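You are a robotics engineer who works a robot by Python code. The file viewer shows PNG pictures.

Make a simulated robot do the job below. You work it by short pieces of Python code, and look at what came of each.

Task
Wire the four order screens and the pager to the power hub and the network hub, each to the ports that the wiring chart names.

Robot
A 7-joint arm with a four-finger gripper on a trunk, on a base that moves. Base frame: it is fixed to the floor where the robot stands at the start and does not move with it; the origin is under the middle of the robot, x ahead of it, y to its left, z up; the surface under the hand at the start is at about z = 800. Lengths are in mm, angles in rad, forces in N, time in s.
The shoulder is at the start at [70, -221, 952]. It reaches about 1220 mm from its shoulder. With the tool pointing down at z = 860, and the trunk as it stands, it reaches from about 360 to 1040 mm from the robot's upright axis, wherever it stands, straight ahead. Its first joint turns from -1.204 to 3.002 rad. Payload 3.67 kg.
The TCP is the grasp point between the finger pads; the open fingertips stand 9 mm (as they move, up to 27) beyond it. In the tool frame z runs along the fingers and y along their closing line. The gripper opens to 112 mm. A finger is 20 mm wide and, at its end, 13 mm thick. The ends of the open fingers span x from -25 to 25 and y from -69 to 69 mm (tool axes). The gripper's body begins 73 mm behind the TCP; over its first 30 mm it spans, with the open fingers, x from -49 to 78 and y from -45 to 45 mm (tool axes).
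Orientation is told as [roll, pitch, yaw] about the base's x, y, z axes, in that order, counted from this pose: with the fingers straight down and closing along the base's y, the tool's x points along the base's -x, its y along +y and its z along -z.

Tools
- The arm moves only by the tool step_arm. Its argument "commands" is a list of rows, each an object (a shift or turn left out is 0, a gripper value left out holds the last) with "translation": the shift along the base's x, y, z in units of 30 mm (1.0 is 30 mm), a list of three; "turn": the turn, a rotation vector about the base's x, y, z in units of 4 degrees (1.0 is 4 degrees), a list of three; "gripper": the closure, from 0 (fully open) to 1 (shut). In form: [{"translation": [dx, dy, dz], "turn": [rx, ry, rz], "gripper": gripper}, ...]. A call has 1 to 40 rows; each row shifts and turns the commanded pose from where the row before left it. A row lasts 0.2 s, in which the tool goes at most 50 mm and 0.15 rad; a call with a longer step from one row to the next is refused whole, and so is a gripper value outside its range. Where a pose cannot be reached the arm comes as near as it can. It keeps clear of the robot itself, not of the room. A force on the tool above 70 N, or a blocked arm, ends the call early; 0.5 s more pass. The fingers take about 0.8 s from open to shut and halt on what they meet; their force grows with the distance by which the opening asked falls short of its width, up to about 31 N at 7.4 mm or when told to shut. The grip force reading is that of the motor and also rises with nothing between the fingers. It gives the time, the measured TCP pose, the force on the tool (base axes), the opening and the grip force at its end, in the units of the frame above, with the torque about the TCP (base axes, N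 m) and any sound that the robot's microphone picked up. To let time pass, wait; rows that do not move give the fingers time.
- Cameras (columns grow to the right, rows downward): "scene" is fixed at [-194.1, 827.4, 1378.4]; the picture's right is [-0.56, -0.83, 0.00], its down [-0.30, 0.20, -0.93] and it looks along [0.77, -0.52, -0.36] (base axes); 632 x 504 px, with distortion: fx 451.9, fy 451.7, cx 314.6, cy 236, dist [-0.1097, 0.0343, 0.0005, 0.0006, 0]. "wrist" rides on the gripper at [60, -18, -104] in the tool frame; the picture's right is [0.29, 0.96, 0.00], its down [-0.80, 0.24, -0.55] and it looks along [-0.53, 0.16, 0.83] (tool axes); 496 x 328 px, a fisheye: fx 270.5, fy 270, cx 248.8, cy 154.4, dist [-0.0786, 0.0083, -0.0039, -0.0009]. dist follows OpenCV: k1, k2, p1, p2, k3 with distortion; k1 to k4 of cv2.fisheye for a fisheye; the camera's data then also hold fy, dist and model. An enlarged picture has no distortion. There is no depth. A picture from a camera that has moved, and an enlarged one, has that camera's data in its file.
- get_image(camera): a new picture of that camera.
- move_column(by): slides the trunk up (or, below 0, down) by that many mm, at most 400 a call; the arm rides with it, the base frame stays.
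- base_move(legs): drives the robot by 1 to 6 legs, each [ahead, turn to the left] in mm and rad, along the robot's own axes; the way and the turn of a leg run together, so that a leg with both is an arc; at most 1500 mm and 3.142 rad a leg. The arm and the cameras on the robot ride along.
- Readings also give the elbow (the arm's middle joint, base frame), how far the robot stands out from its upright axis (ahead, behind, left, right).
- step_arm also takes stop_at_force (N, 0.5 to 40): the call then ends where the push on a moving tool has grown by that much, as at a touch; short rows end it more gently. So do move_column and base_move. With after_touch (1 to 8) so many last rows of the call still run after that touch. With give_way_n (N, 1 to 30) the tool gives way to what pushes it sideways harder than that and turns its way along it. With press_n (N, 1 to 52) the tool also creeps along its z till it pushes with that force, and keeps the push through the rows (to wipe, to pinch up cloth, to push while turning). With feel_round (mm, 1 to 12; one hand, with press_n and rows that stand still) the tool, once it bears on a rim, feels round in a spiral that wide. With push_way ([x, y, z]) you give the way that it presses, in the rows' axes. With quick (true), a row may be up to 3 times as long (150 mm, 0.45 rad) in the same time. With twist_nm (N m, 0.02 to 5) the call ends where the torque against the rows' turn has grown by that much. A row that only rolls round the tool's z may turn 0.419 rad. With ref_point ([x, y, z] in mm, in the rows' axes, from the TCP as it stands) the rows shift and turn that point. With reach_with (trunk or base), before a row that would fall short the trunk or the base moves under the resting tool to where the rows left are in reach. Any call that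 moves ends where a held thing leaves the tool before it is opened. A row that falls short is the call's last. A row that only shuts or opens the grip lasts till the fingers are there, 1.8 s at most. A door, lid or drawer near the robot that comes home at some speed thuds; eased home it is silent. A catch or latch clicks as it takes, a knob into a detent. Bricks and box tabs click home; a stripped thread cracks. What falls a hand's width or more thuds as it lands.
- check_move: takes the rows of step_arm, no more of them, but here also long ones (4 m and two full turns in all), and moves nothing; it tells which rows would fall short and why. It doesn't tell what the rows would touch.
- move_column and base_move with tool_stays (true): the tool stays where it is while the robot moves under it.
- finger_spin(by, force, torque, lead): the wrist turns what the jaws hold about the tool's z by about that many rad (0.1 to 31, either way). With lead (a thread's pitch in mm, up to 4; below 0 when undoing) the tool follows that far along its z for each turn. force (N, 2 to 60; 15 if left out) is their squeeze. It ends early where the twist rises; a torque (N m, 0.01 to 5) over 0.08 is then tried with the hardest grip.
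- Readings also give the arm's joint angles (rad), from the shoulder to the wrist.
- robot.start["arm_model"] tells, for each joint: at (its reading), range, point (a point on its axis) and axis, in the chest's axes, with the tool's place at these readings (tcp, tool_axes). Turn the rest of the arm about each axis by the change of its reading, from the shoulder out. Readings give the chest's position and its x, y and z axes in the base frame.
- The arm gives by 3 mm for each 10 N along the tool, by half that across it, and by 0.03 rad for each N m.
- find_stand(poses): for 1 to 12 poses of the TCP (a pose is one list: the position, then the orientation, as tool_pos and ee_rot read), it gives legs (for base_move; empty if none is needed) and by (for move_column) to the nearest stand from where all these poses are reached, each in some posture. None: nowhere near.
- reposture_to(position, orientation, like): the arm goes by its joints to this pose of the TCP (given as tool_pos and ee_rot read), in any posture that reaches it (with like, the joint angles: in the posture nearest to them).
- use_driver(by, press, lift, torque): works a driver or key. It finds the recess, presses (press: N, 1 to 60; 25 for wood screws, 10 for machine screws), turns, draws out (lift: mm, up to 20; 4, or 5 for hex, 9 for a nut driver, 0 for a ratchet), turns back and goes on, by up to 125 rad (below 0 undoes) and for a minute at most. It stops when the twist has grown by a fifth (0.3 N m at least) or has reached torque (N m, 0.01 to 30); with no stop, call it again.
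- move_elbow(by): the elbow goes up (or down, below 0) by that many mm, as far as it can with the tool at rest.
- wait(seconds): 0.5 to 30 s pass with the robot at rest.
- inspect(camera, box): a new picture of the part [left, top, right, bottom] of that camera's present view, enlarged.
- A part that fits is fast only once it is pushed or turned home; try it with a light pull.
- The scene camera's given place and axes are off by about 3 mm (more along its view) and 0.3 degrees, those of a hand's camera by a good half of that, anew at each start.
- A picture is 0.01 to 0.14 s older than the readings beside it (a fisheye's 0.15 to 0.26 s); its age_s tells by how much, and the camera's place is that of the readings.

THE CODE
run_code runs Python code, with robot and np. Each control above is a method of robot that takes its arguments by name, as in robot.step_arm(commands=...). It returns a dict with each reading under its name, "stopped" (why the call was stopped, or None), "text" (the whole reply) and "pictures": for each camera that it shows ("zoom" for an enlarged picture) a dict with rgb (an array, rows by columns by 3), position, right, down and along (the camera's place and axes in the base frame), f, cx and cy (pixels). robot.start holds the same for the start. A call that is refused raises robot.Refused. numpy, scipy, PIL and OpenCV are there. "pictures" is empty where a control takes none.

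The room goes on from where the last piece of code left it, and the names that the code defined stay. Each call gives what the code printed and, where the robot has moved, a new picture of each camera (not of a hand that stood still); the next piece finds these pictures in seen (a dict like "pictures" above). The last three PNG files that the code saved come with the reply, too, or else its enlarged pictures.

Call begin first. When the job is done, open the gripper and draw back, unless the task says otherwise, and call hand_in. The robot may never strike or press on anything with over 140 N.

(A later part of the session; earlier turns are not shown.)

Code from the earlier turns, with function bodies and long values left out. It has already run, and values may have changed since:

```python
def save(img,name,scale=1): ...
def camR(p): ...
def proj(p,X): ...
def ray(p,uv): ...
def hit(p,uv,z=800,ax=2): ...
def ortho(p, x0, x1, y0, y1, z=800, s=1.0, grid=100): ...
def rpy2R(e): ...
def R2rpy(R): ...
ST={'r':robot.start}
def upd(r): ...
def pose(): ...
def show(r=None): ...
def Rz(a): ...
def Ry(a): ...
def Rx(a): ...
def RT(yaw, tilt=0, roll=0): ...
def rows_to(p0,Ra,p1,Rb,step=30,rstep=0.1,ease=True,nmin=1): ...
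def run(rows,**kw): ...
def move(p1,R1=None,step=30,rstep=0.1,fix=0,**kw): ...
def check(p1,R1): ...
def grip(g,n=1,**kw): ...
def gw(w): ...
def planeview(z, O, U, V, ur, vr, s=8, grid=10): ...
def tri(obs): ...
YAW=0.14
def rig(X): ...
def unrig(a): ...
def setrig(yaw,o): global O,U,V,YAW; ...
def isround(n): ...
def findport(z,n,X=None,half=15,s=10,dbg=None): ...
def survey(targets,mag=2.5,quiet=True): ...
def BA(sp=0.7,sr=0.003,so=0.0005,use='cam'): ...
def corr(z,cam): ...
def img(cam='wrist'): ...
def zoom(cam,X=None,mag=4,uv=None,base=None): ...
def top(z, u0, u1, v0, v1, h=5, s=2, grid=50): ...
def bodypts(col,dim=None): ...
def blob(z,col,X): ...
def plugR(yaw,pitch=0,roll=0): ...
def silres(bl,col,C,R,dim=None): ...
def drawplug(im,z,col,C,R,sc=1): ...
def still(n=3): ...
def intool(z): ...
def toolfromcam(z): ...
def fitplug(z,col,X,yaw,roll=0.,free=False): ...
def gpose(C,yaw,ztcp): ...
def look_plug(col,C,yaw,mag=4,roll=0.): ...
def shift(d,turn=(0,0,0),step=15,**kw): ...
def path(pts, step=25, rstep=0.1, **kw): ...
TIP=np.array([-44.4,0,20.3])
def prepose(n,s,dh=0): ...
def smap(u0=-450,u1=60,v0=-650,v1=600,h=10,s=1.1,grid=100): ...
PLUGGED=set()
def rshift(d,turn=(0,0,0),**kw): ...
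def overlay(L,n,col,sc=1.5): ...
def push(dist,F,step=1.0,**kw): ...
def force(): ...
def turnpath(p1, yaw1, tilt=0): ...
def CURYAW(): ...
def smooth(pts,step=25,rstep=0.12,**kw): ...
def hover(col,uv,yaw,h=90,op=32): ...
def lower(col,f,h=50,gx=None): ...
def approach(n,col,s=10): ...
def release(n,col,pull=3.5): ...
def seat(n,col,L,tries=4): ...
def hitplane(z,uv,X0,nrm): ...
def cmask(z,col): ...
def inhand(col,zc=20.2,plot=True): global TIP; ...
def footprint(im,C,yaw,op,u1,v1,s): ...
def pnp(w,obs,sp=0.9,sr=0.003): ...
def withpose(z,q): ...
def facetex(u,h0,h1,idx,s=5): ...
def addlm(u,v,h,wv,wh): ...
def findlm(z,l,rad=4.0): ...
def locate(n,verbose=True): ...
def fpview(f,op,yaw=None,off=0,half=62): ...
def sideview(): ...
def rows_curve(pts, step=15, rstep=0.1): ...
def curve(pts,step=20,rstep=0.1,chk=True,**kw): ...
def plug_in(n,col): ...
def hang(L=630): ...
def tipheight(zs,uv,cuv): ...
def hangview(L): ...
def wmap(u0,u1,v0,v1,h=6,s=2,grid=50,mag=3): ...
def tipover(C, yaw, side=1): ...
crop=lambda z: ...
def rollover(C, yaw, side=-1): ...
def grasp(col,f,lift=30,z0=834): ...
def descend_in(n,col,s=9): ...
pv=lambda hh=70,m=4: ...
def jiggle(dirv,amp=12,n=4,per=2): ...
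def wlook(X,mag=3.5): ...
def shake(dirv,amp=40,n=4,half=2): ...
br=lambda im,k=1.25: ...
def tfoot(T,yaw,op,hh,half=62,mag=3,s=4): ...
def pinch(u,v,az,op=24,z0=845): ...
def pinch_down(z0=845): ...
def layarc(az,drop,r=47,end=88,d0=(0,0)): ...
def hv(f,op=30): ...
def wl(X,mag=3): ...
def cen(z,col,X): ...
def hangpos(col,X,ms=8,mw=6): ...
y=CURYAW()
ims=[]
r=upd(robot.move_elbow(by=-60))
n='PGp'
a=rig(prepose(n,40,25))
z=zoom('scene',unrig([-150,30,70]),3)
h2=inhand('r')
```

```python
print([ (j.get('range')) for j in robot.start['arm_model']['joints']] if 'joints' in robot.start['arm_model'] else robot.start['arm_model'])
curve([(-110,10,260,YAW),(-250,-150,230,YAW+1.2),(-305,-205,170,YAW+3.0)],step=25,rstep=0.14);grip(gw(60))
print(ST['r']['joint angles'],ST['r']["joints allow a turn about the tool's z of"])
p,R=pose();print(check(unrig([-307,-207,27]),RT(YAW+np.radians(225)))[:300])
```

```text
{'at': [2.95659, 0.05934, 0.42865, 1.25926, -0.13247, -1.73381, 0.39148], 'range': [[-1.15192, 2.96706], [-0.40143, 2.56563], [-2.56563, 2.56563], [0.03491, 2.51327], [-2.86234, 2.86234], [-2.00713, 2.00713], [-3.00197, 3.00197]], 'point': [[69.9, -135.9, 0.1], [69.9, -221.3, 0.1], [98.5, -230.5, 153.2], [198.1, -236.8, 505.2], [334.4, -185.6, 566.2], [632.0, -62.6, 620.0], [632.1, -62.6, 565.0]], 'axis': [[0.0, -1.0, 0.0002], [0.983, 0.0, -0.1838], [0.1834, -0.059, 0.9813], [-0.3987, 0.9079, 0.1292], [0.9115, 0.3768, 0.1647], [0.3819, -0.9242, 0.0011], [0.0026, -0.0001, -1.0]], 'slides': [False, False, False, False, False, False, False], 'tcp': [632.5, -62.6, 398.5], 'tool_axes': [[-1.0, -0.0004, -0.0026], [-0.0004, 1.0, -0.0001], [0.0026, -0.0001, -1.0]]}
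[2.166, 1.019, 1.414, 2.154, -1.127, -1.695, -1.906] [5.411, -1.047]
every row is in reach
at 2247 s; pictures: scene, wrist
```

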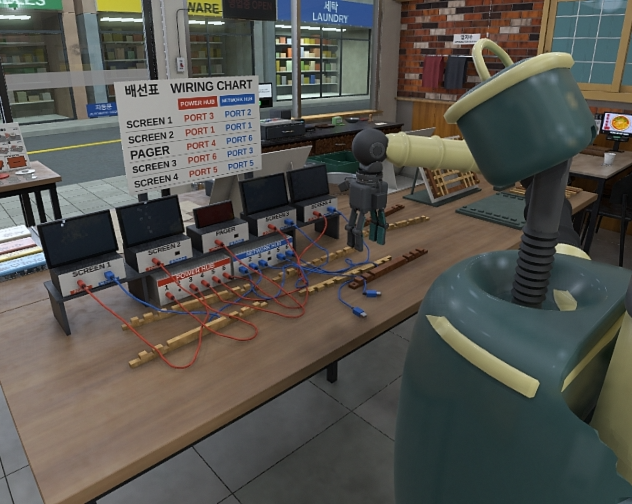

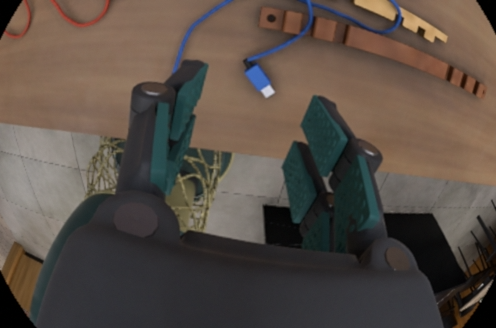

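```python
yw=YAW+np.radians(225)
curve([(-307,-206,130,yw),(-307,-206,100,yw)],step=15,rstep=0.12)
f=look_plug('b',unrig([-320,-219,7.1]),yw);hv(f,28);print(CURYAW()-YAW,ST['r']['joint angles'])
```

```text
plug [-323.37 -216.82    7.1 ] yaw 3.915 rms 0.30 rel [-19.83  -0.98  91.18] dyaw -0.016 | free h 3.0 pitch -0.03 roll -0.01 rms 0.11
3.92917830723442 [2.002, 1.047, 1.457, 2.215, -1.239, -1.656, -2.8]
at 2250 s; pictures: scene, wrist, a.png
```

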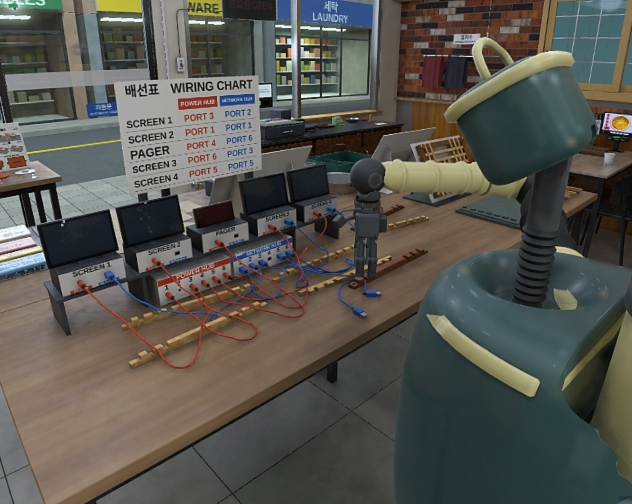

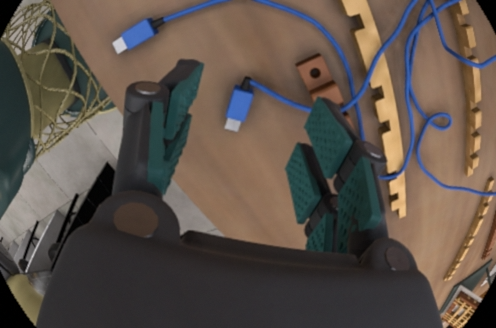

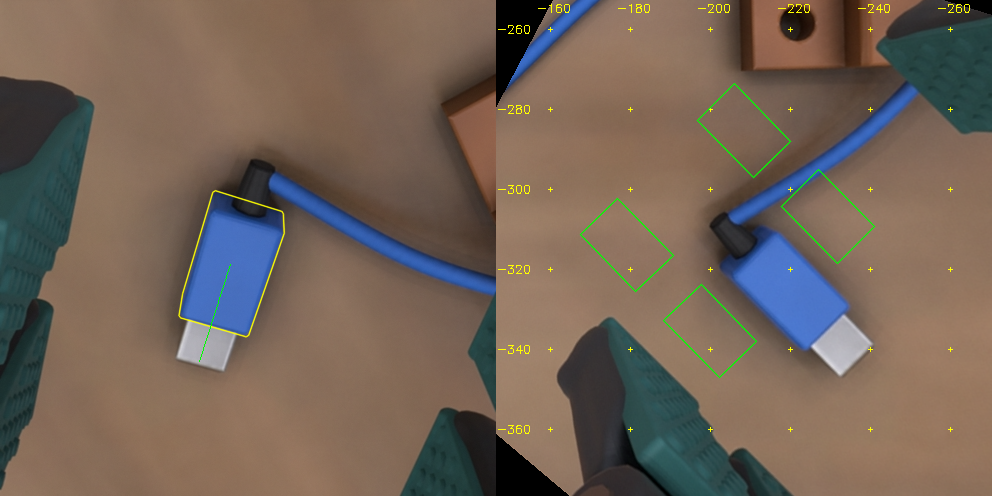

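```python
grip(gw(25));f=lower('b',f,h=56)
f['rel'][0]-=1.5
h=grasp('b',f,lift=30,z0=851)
if h: save(np.hstack([f['im'],h['im']]),'b.png')
print(ST['r']['joint angles'])
```

```text
plug [-322.7  -218.01    7.1 ] yaw 3.922 rms 0.61 rel [-17.9   -0.92  47.14] dyaw 0.009 | free h 0.4 pitch -0.02 roll -0.02 rms 0.12
touch 827.8
t 2260.6 p [599.3, 136.8, 826.7] rpy [0.006, 0.004, -2.207] F [-0.5, 0.6, -0.4] T [0.02, 0.0, 0.04] w 16.3 ff 31.2 stop None
in hand: front x -29.9, right edge y 8.3, width 16.3 TIP [-43.43   0.    20.2 ]
[1.967, 1.068, 1.408, 2.258, -1.312, -1.593, -2.78]
at 2262 s; pictures: scene, wrist, b.png
```

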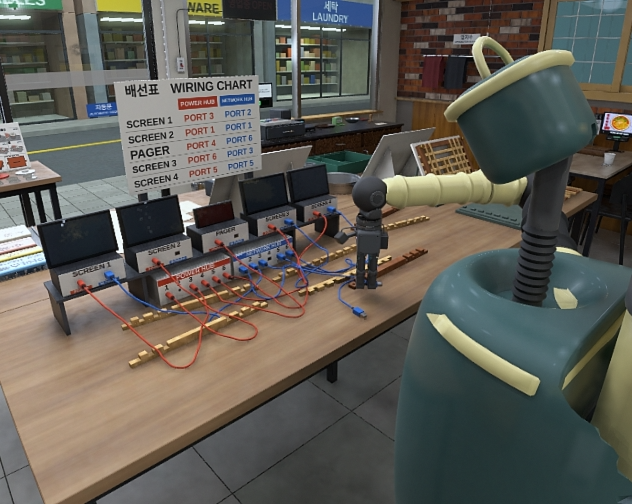

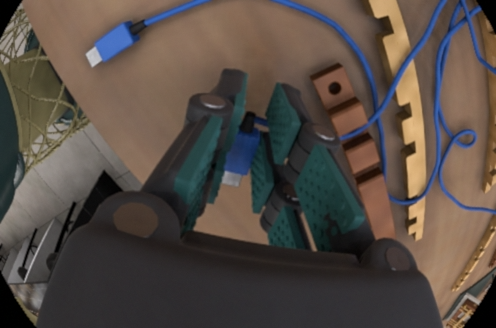

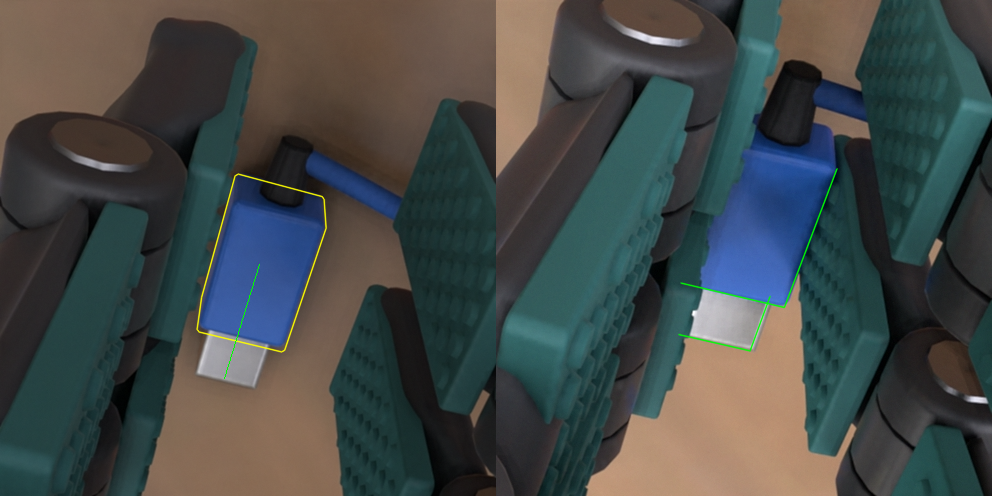

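```python
y=CURYAW();ims=[]
curve([(-285,-220,130,y),(-240,-200,200,y-1.3)],step=12,rstep=0.12);ims.append(zoom('scene',unrig([-150,-110,80]),3.3)['rgb'])
curve([(-190,-140,260,y-2.8)],step=10,rstep=0.12);ims.append(zoom('scene',unrig([-150,-110,80]),3.3)['rgb'])
curve([(-170,-50,280,YAW)],step=10,rstep=0.12);ims.append(zoom('scene',unrig([-150,-70,100]),3.3)['rgb'])
save(np.hstack(ims),'a.png');print(ST['r']['joint angles'])
```

```text
[2.459, 0.496, 1.049, 1.677, -0.819, -1.501, 0.911]
at 2274 s; pictures: scene, wrist, a.png
```

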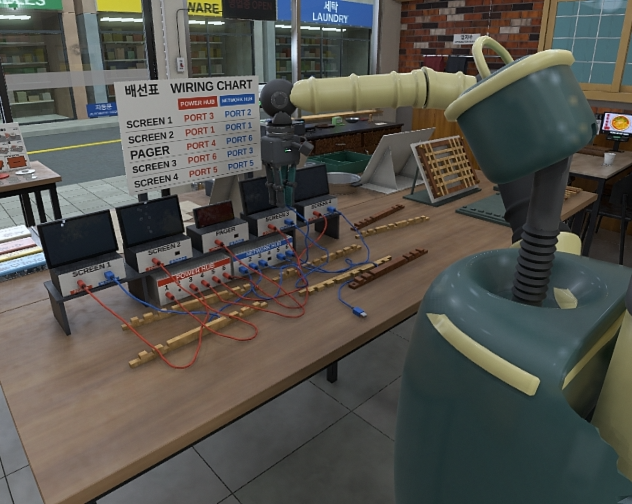

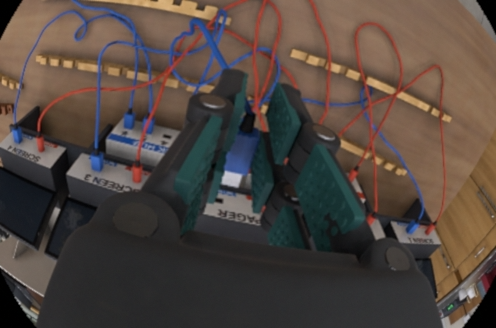

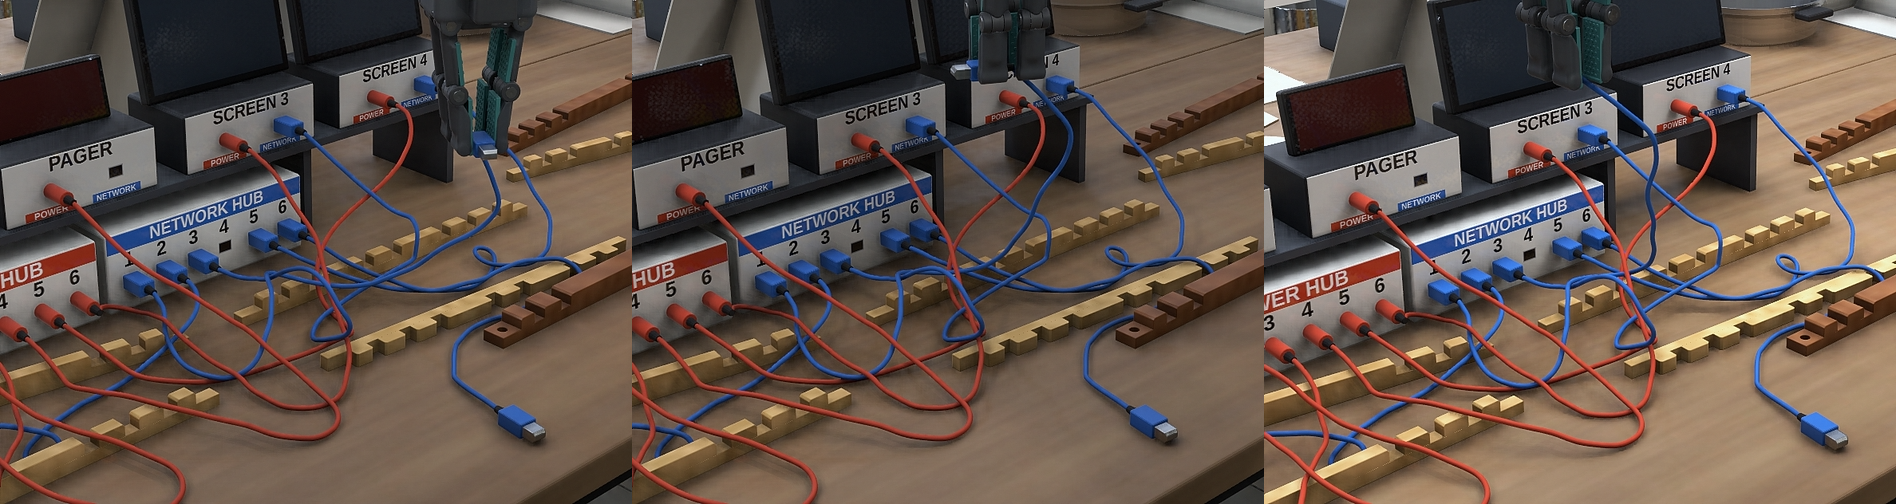

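```python
ims=[]
curve([(-150,40,260,YAW)],step=8);ims.append(zoom('scene',unrig([-120,0,100]),3)['rgb'])
h2=inhand('b');TIP[1]=0.15
n='S2n';a=rig(prepose(n,40,25))
curve([(a[0]-35,a[1]-25,215,YAW)],step=8);ims.append(zoom('scene',unrig([-120,20,100]),3)['rgb'])
curve([(*a,YAW)],step=8);move(prepose(n,16,0),RT(YAW),step=10,fix=1);ims.append(zoom('scene',unrig([-120,20,100]),3)['rgb'])
save(np.hstack(ims),'a.png');print(ST['r']['joint angles']);show()
```

```text
in hand: front x -29.7, right edge y 8.4, width 16.3 TIP [-43.24   0.    20.2 ]
[2.18, 0.087, 1.031, 1.286, -0.843, -1.367, 0.915]
t 2287.3 p [812.6, 528.5, 940.2] rpy [-0.002, -0.002, 0.152] F [-0.1, -0.7, -0.6] T [-0.02, -0.01, -0.01] w 16.1 ff 30.9 stop None
at 2287 s; pictures: scene, wrist, a.png
```

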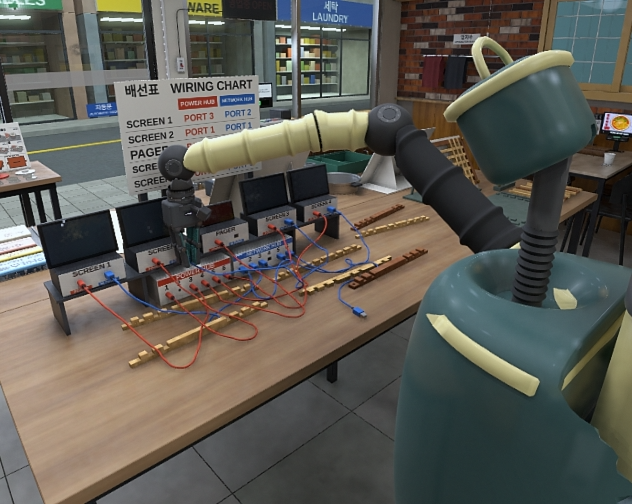

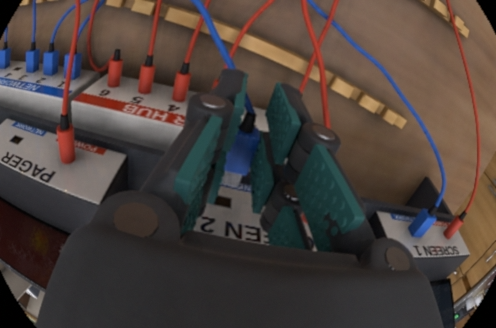

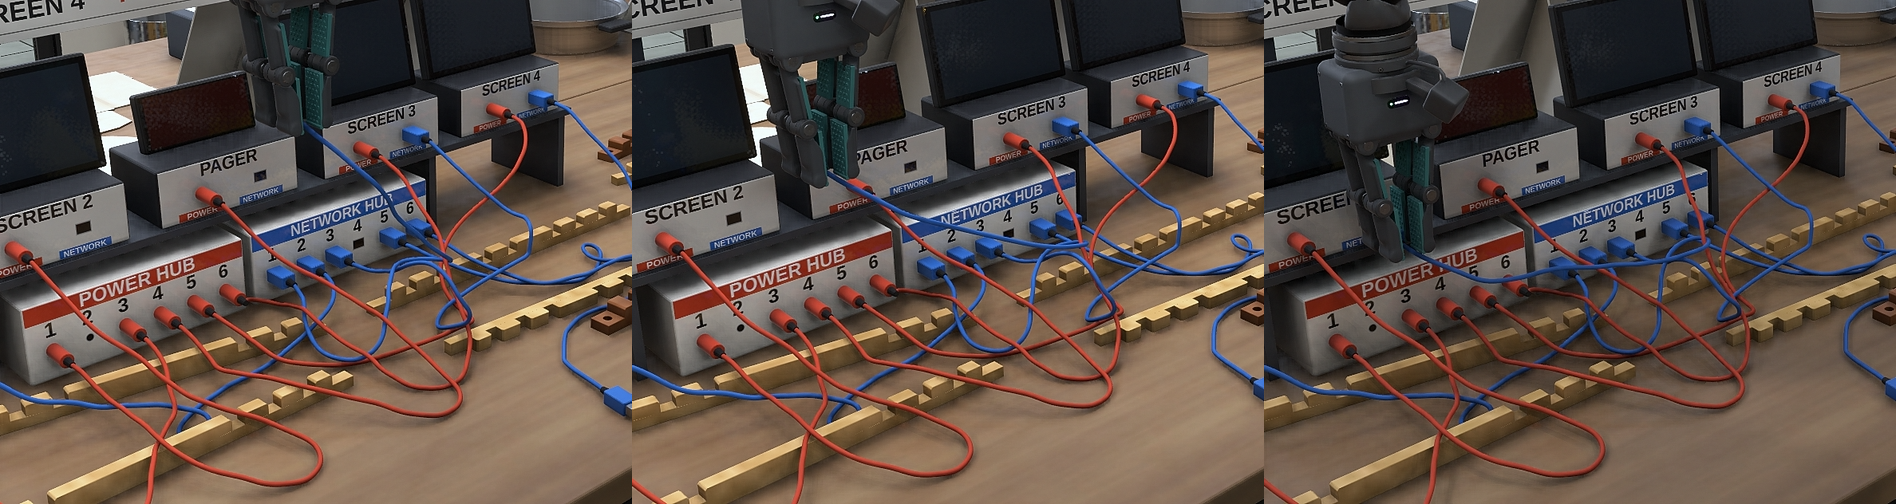

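```python
h2=inhand('b');TIP[1]=0.15
L,ok=plug_in('S2n','b');print(len(PLUGGED),PLUGGED)
```

```text
in hand: front x -29.8, right edge y 8.3, width 16.1 TIP [-43.34   0.    20.2 ]
tip-port [-16.45   0.5    0.39] rot [-1. -3. -4.] holes 2 marks 20 res 1.5 dcam [0.39 0.07 2.11]
tip-port [-5.75  0.56 -1.88] rot [-2. -1. -4.] holes 2 marks 19 res 1.5 dcam [-1.12 -0.54 -0.24]
tip-port [-3.1   0.28  0.24] rot [-2. -2. -5.] holes 2 marks 18 res 1.5 dcam [-0.9   0.18  0.86]
push: rig [-20.61 146.   141.3 ] F [0.36 0.35 1.2 ] | stopped in row 8: the force on the tool changed by | []
tip-port [ 2.16 -0.72  0.02] rot [-0. -5. -4.] holes 3 marks 19 res 2.8 dcam [-0.84 -0.6  -0.76]
push: rig [-21.43 147.24 140.3 ] F [-0.19 -1.19 -0.9 ] | stopped in row 2: the force on the tool changed by | []
tip-port [ 1.64  0.51 -0.66] rot [-1. -3. -5.] holes 3 marks 18 res 2.2 dcam [ 0.37 -0.43  0.04]
push: rig [-15.89 147.09 142.2 ] F [-2.69 -1.    0.1 ] |  | []
tip-port [5.55 0.03 0.1 ] rot [-1. -1. -5.] holes 3 marks 17 res 1.9 dcam [-0.74  0.3   0.6 ]
push: rig [ -9.95 145.55 142.5 ] F [-15.02  -3.52  -1.2 ] |  | ['heard: snap']
tip-port [13.24  0.01  0.14] rot [ 4.  7. -3.] holes 3 marks 16 res 2.1 dcam [-0.51  0.84  0.92]
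pull test F [ 5.14  0.51 -1.  ] depth before/after 13.2 13.2
S2n DONE
19 {'S3n', 'P5', 'S2p', 'S1p', 'P3', 'P1', 'S4p', 'N5', 'N1', 'S2n', 'S1n', 'S4n', 'N3', 'P4', 'S3p', 'P6', 'N2', 'PGp', 'N6'}
at 2309 s; pictures: scene, wrist, a.png
```

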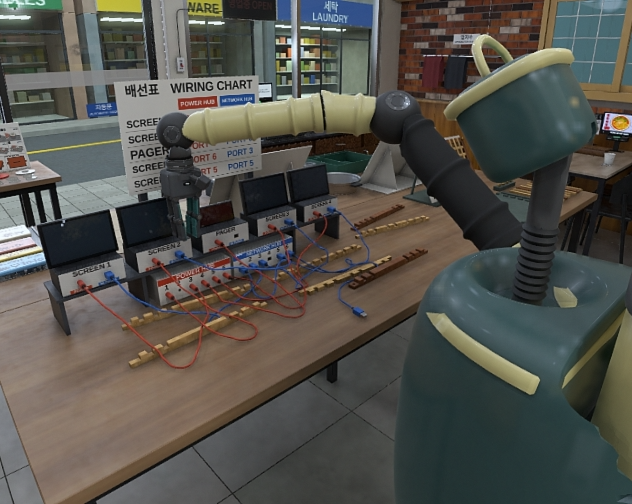

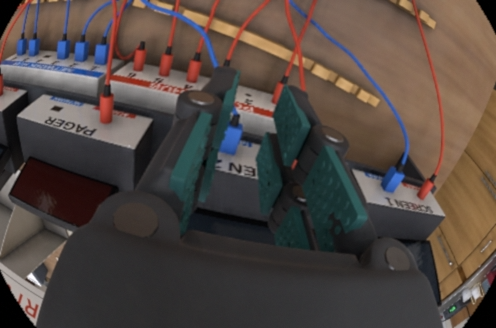

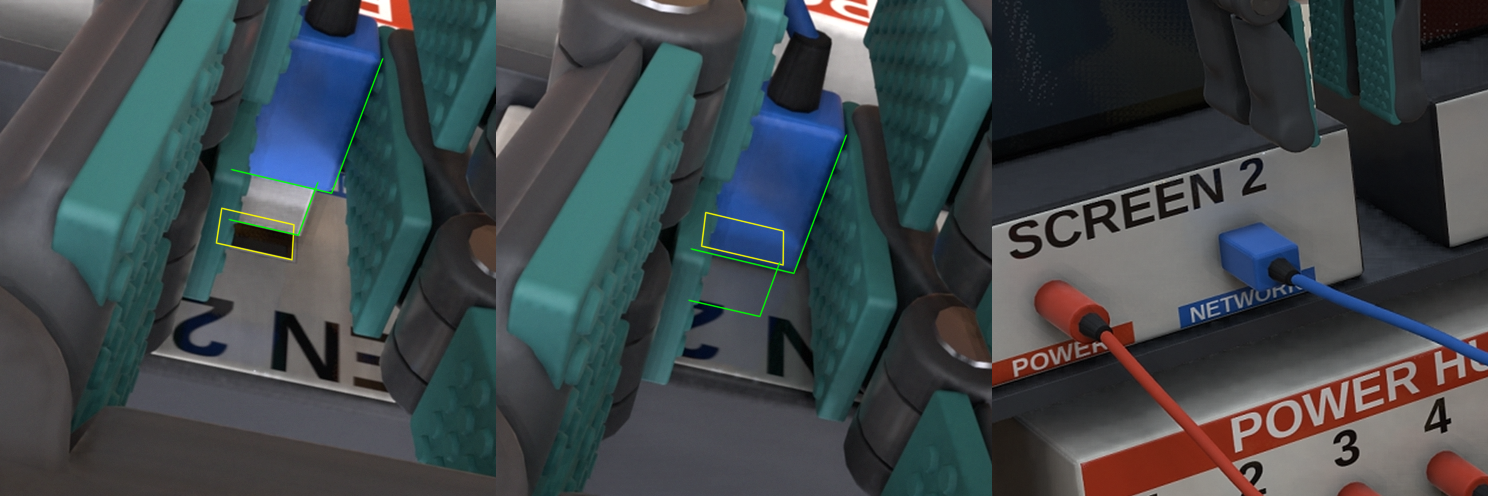

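```python
curve([(-110,120,270,YAW),(-200,-230,260,YAW-0.3)],step=25);grip(0)
m=wmap(-330,30,-480,-40,h=12,s=2.8);save(m,'a.png')
save(zoom('scene',unrig([-140,-240,20]),5)['rgb'],'b.png',2)
```

```text
at 2315 s; pictures: scene, wrist, a.png, b.png
```

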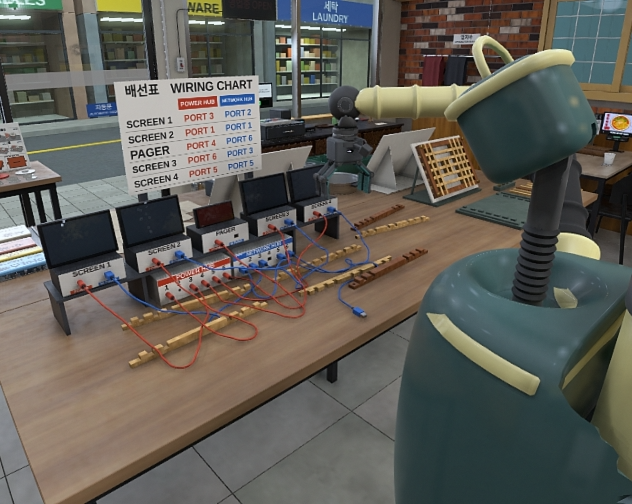

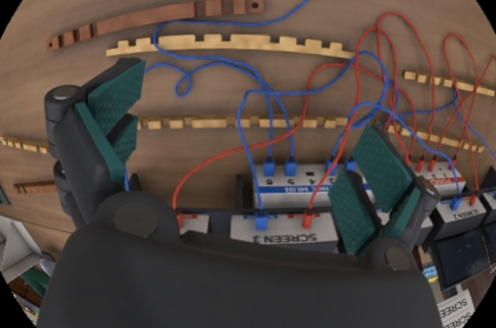

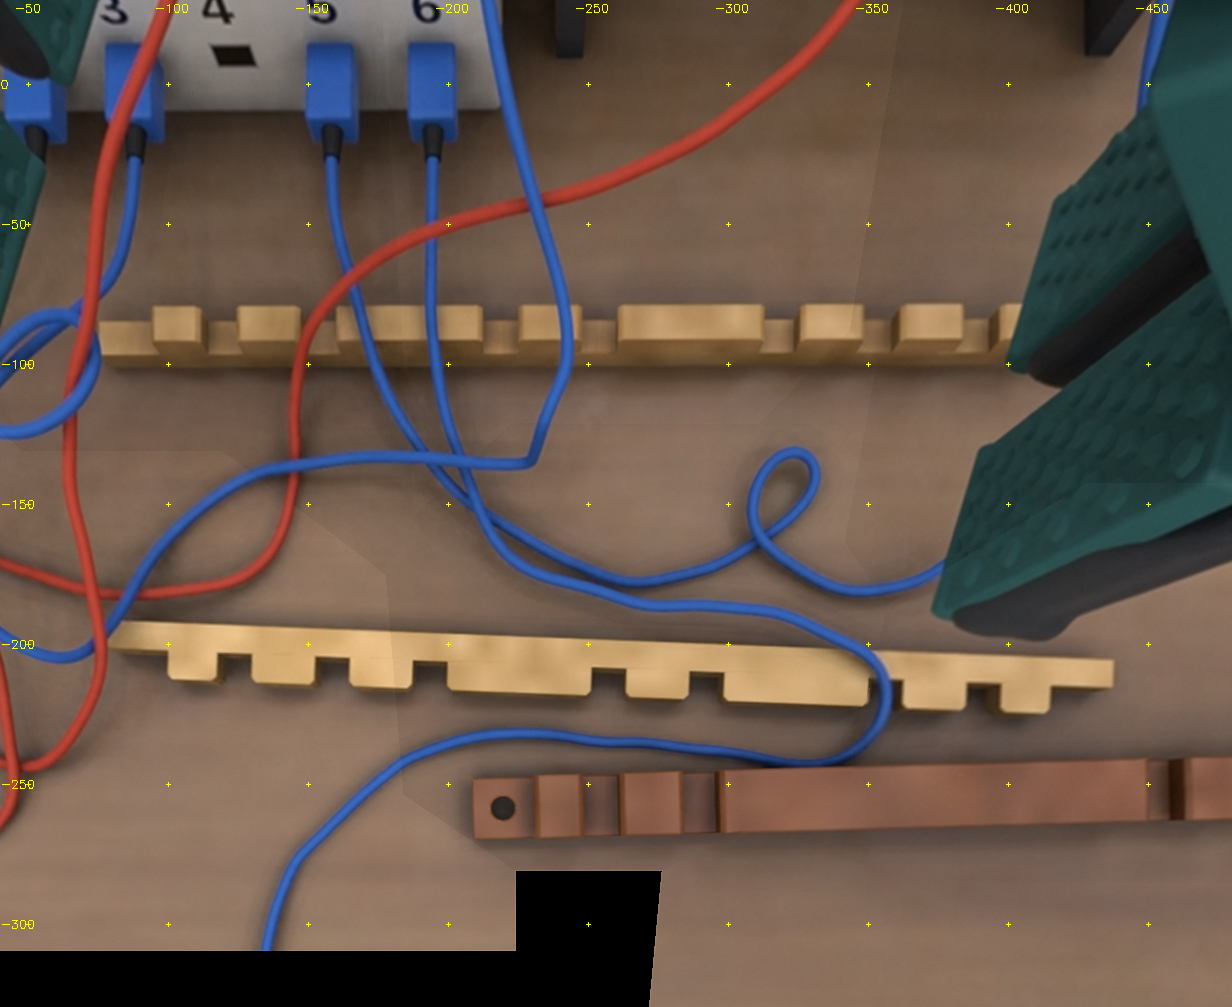

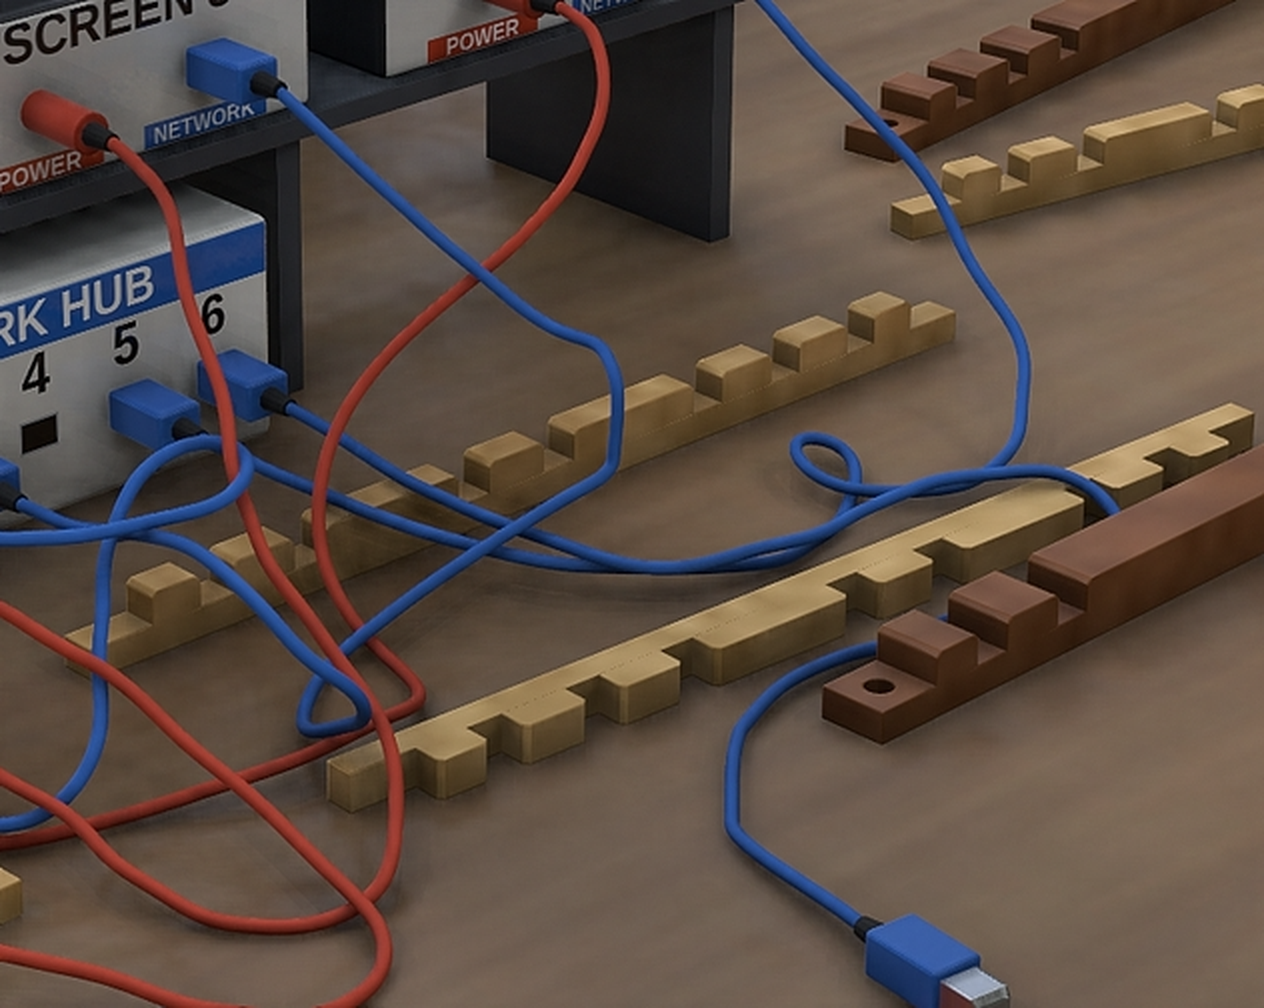

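```python
grip(gw(60))
yw=YAW+np.radians(175)
curve([(-300,-150,200,YAW+1.6),(-340,-126,130,yw),(-340,-126,100,yw)],step=18,rstep=0.13)
f=look_plug('b',unrig([-358,-124,7.1]),yw);hv(f,28)
grip(gw(30));f=lower('b',f,h=50)
h=grasp('b',f,lift=30,z0=834)
if h: save(np.hstack([f['im'],h['im']]),'b.png')
print(ST['r']['joint angles'])
```

```text
plug [-361.08 -125.29    7.1 ] yaw 3.026 rms 0.37 rel [-18.87   2.65  94.2 ] dyaw -0.029 | free h 1.8 pitch -0.02 roll -0.01 rms 0.12
plug [-362.07 -124.61    7.1 ] yaw 3.023 rms 0.43 rel [-21.61  -2.51  44.66] dyaw -0.003 | free h 5.0 pitch -0.14 roll -0.01 rms 0.12
touch 828.6
t 2329.3 p [553.4, 211.3, 827.2] rpy [0.0, -0.005, -3.101] F [0.0, 0.0, -0.1] T [0.03, 0.02, -0.01] w 16.0 ff 30.9 stop None
in hand: front x -29.3, right edge y 8.3, width 16.0 TIP [-42.81   0.    20.2 ]
[2.11, 0.906, 1.269, 2.321, -1.239, -1.45, -1.721]
at 2331 s; pictures: scene, wrist, a.png, b.png
```

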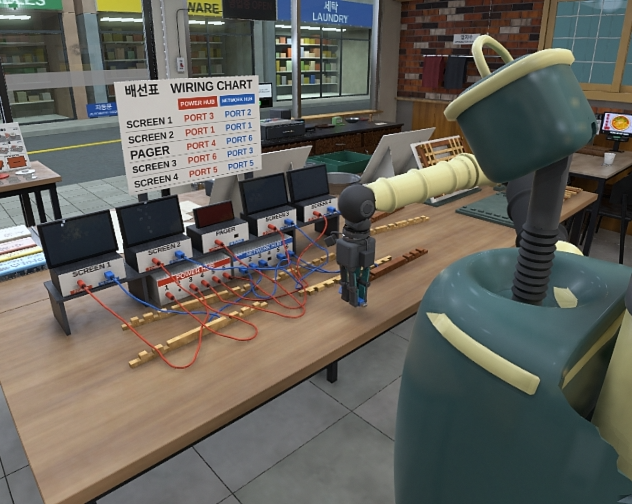

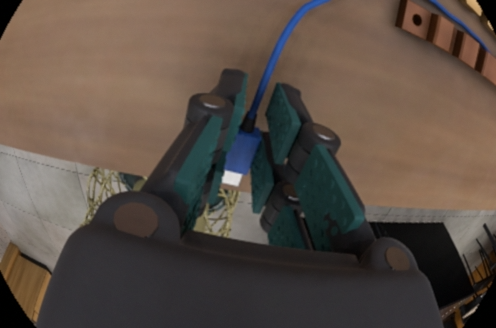

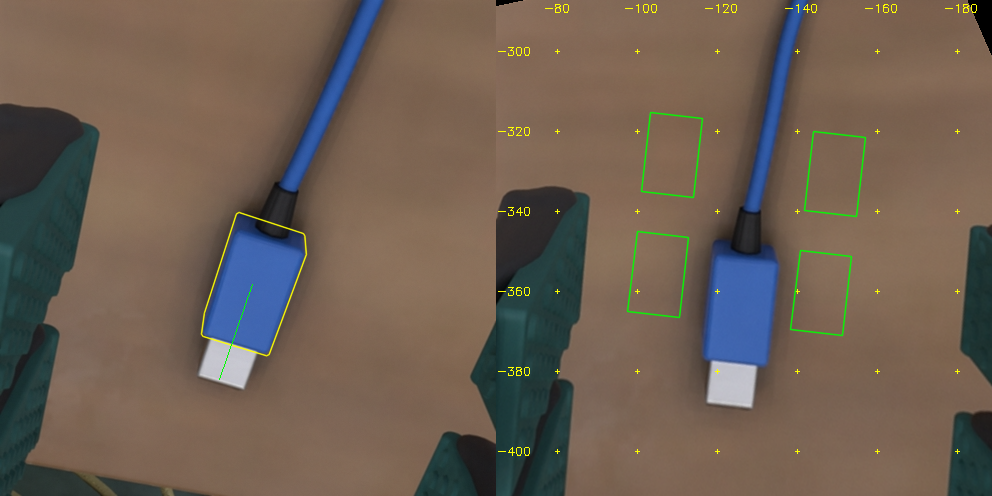

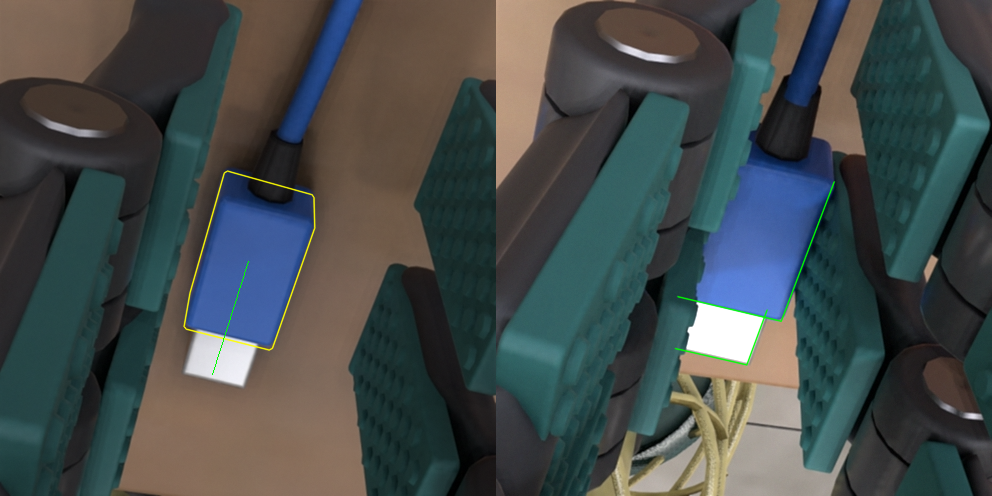

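```python
y=CURYAW();ims=[]
curve([(-295,-150,130,y),(-250,-220,220,y-0.8)],step=10,rstep=0.1);ims.append(zoom('scene',unrig([-180,-240,80]),3.6)['rgb'])
curve([(-230,-300,310,y-1.8)],step=10,rstep=0.1);ims.append(zoom('scene',unrig([-180,-240,80]),3.6)['rgb'])
curve([(-160,-310,390,YAW)],step=10,rstep=0.12);ims.append(zoom('scene',unrig([-150,-240,110]),3.3)['rgb'])
save(np.hstack(ims),'a.png');print(ST['r']['joint angles'])
```

```text
[2.574, 0.757, 0.969, 1.478, -0.915, -1.803, 0.541]
at 2344 s; pictures: scene, wrist, a.png
```

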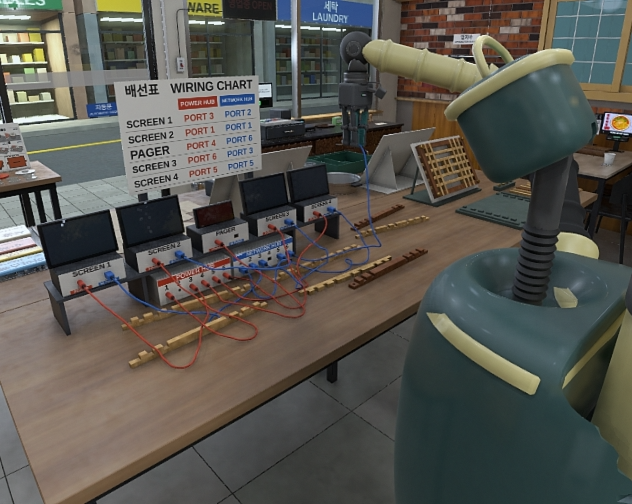

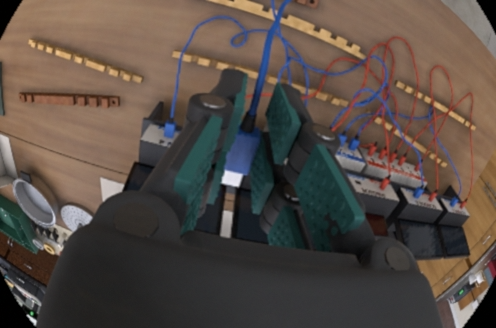

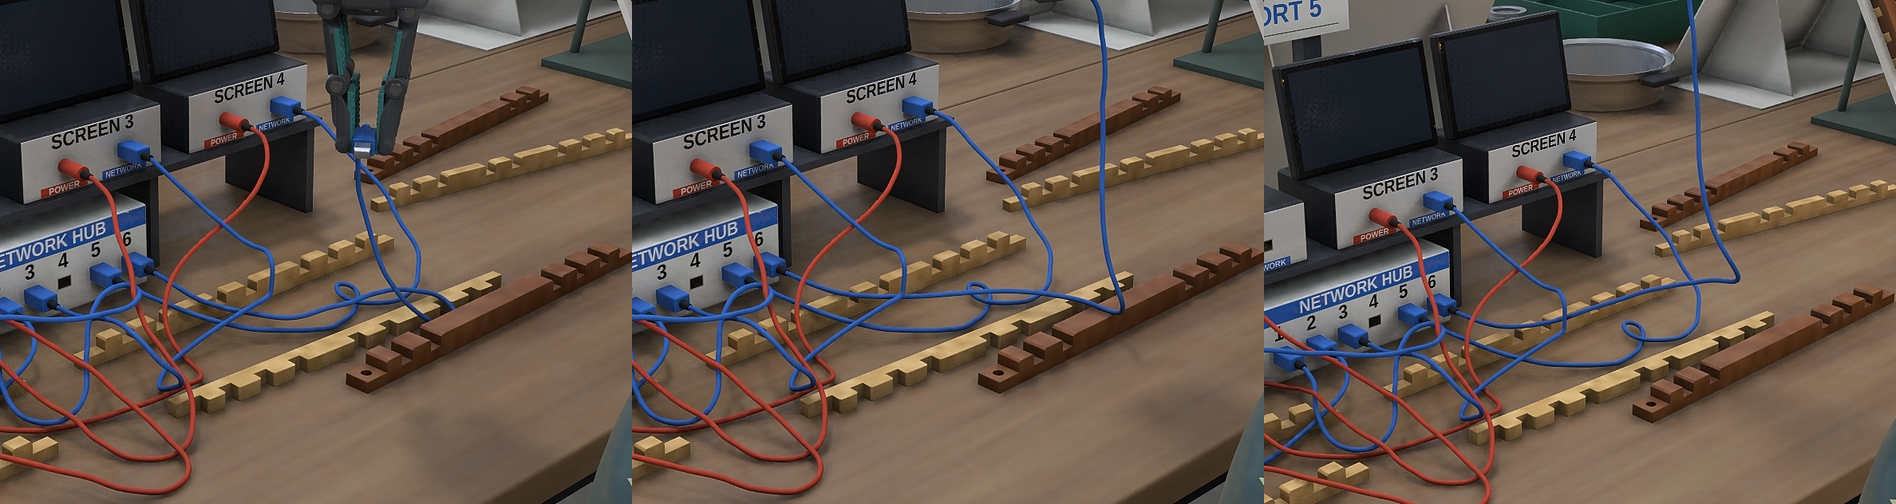

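```python
ims=[];h2=inhand('b');TIP[1]=0.15
n='PGn';a=rig(prepose(n,40,25))
curve([(-110,-260,310,YAW)],step=10);ims.append(zoom('scene',unrig([-130,-200,100]),3.3)['rgb'])
curve([(-100,-130,240,YAW)],step=10);ims.append(zoom('scene',unrig([-130,-170,90]),3.3)['rgb'])
curve([(a[0]-15,a[1]-10,195,YAW),(*a,YAW)],step=10);move(prepose(n,16,0),RT(YAW),step=10,fix=1);ims.append(zoom('scene',unrig([-130,-150,80]),3.3)['rgb'])
save(np.hstack(ims),'a.png');print(ST['r']['joint angles']);show()
```

```text
in hand: front x -29.3, right edge y 8.6, width 16.2 TIP [-42.82   0.    20.2 ]
[2.22, 0.367, 0.977, 1.461, -0.925, -1.368, 0.803]
t 2358.5 p [840.3, 351.9, 940.9] rpy [0.0, 0.0, 0.154] F [0.3, 0.5, -0.5] T [0.0, 0.0, -0.02] w 16.0 ff 30.9 stop None
at 2358 s; pictures: scene, wrist, a.png
```

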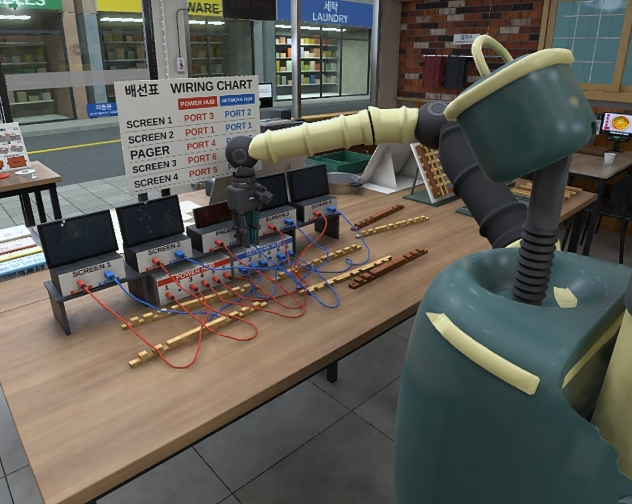

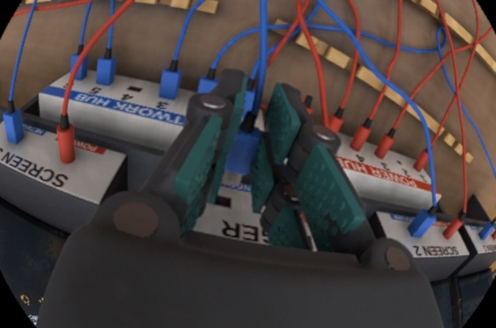

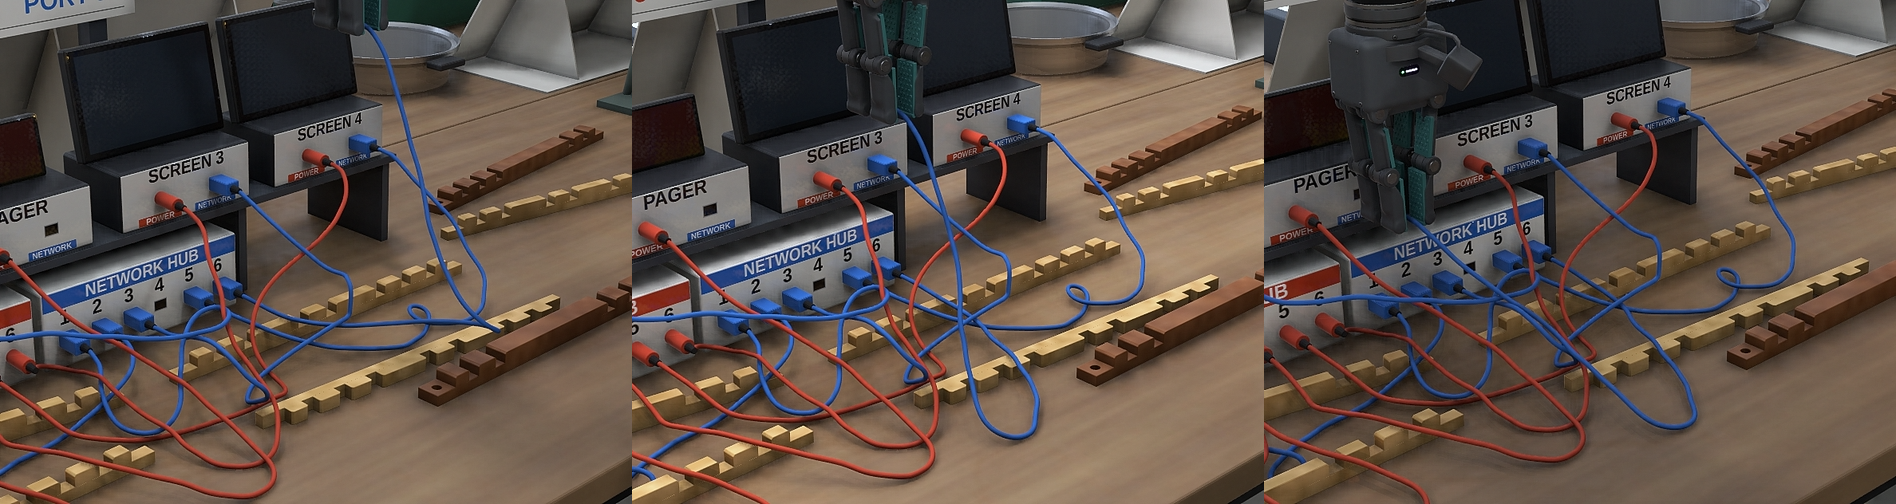

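```python
h2=inhand('b');TIP[1]=0.15
L,ok=plug_in('PGn','b');print(len(PLUGGED),PLUGGED)
```

```text
in hand: front x -29.5, right edge y 8.4, width 16.0 TIP [-43.    0.   20.2]
tip-port [-16.62   0.57   0.39] rot [ 1. -2. -1.] holes 2 marks 23 res 1.6 dcam [-1.9  -1.86  1.55]
tip-port [-3.89  1.49 -0.62] rot [ 1. -1. -1.] holes 1 marks 22 res 1.5 dcam [-0.57 -0.12  0.44]
tip-port [-2.34  0.8   0.13] rot [ 1. -2. -0.] holes 1 marks 21 res 1.6 dcam [-0.11  2.68 -0.29]
tip-port [-3.35 -0.74 -0.22] rot [ 1. -3. -0.] holes 0 marks 10 res 0.5 dcam [1.52 1.02 1.37]
push: rig [-22.15 -36.14 141.8 ] F [-1.82 -0.63  1.3 ] | stopped in row 11: the force on the tool changed b | []
tip-port [ 0.75 -2.54 -0.15] rot [-0.  2. -2.] holes 1 marks 20 res 1.7 dcam [ 0.31  0.08 -0.52]
push: rig [-16.99 -33.61 142.4 ] F [-2.62 -1.21 -2.  ] |  | []
tip-port [ 5.52 -0.03 -0.1 ] rot [-2.  6. -5.] holes 1 marks 21 res 1.8 dcam [-0.37  0.33  1.28]
push: rig [ -8.16 -32.15 141.7 ] F [-15.54  -4.86   0.9 ] |  | ['heard: snap']
tip-port [13.73  0.04 -0.26] rot [-5.  9. -7.] holes 1 marks 18 res 2.0 dcam [-0.93  1.51  1.16]
pull test F [ 4.07 -0.53  0.9 ] depth before/after 13.7 13.7
PGn DONE
20 {'S3n', 'P5', 'S2p', 'S1p', 'P3', 'P1', 'S4p', 'N5', 'N1', 'S2n', 'S1n', 'S4n', 'N3', 'P4', 'S3p', 'PGn', 'P6', 'N2', 'PGp', 'N6'}
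at 2382 s; pictures: scene, wrist, a.png
```

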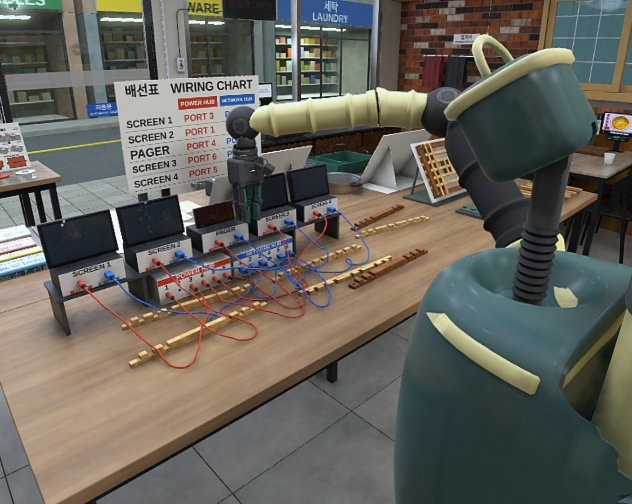

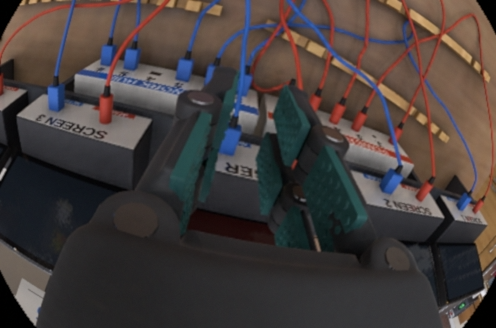

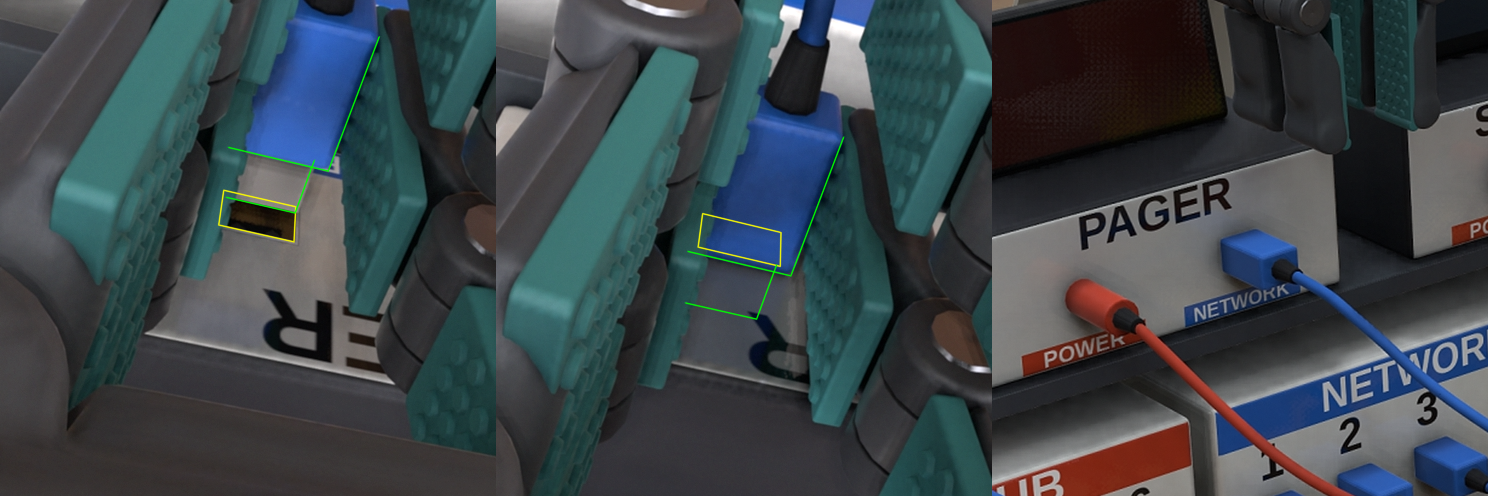

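```python
curve([(-110,-50,270,YAW),(-250,-250,300,YAW-0.3)],step=25);grip(0)
m=wmap(-330,-40,-520,0,h=12,s=2.5);save(m,'a.png')
save(zoom('scene',unrig([-190,-230,20]),4.6)['rgb'],'b.png',2)
```

```text
at 2387 s; pictures: scene, wrist, a.png, b.png
```

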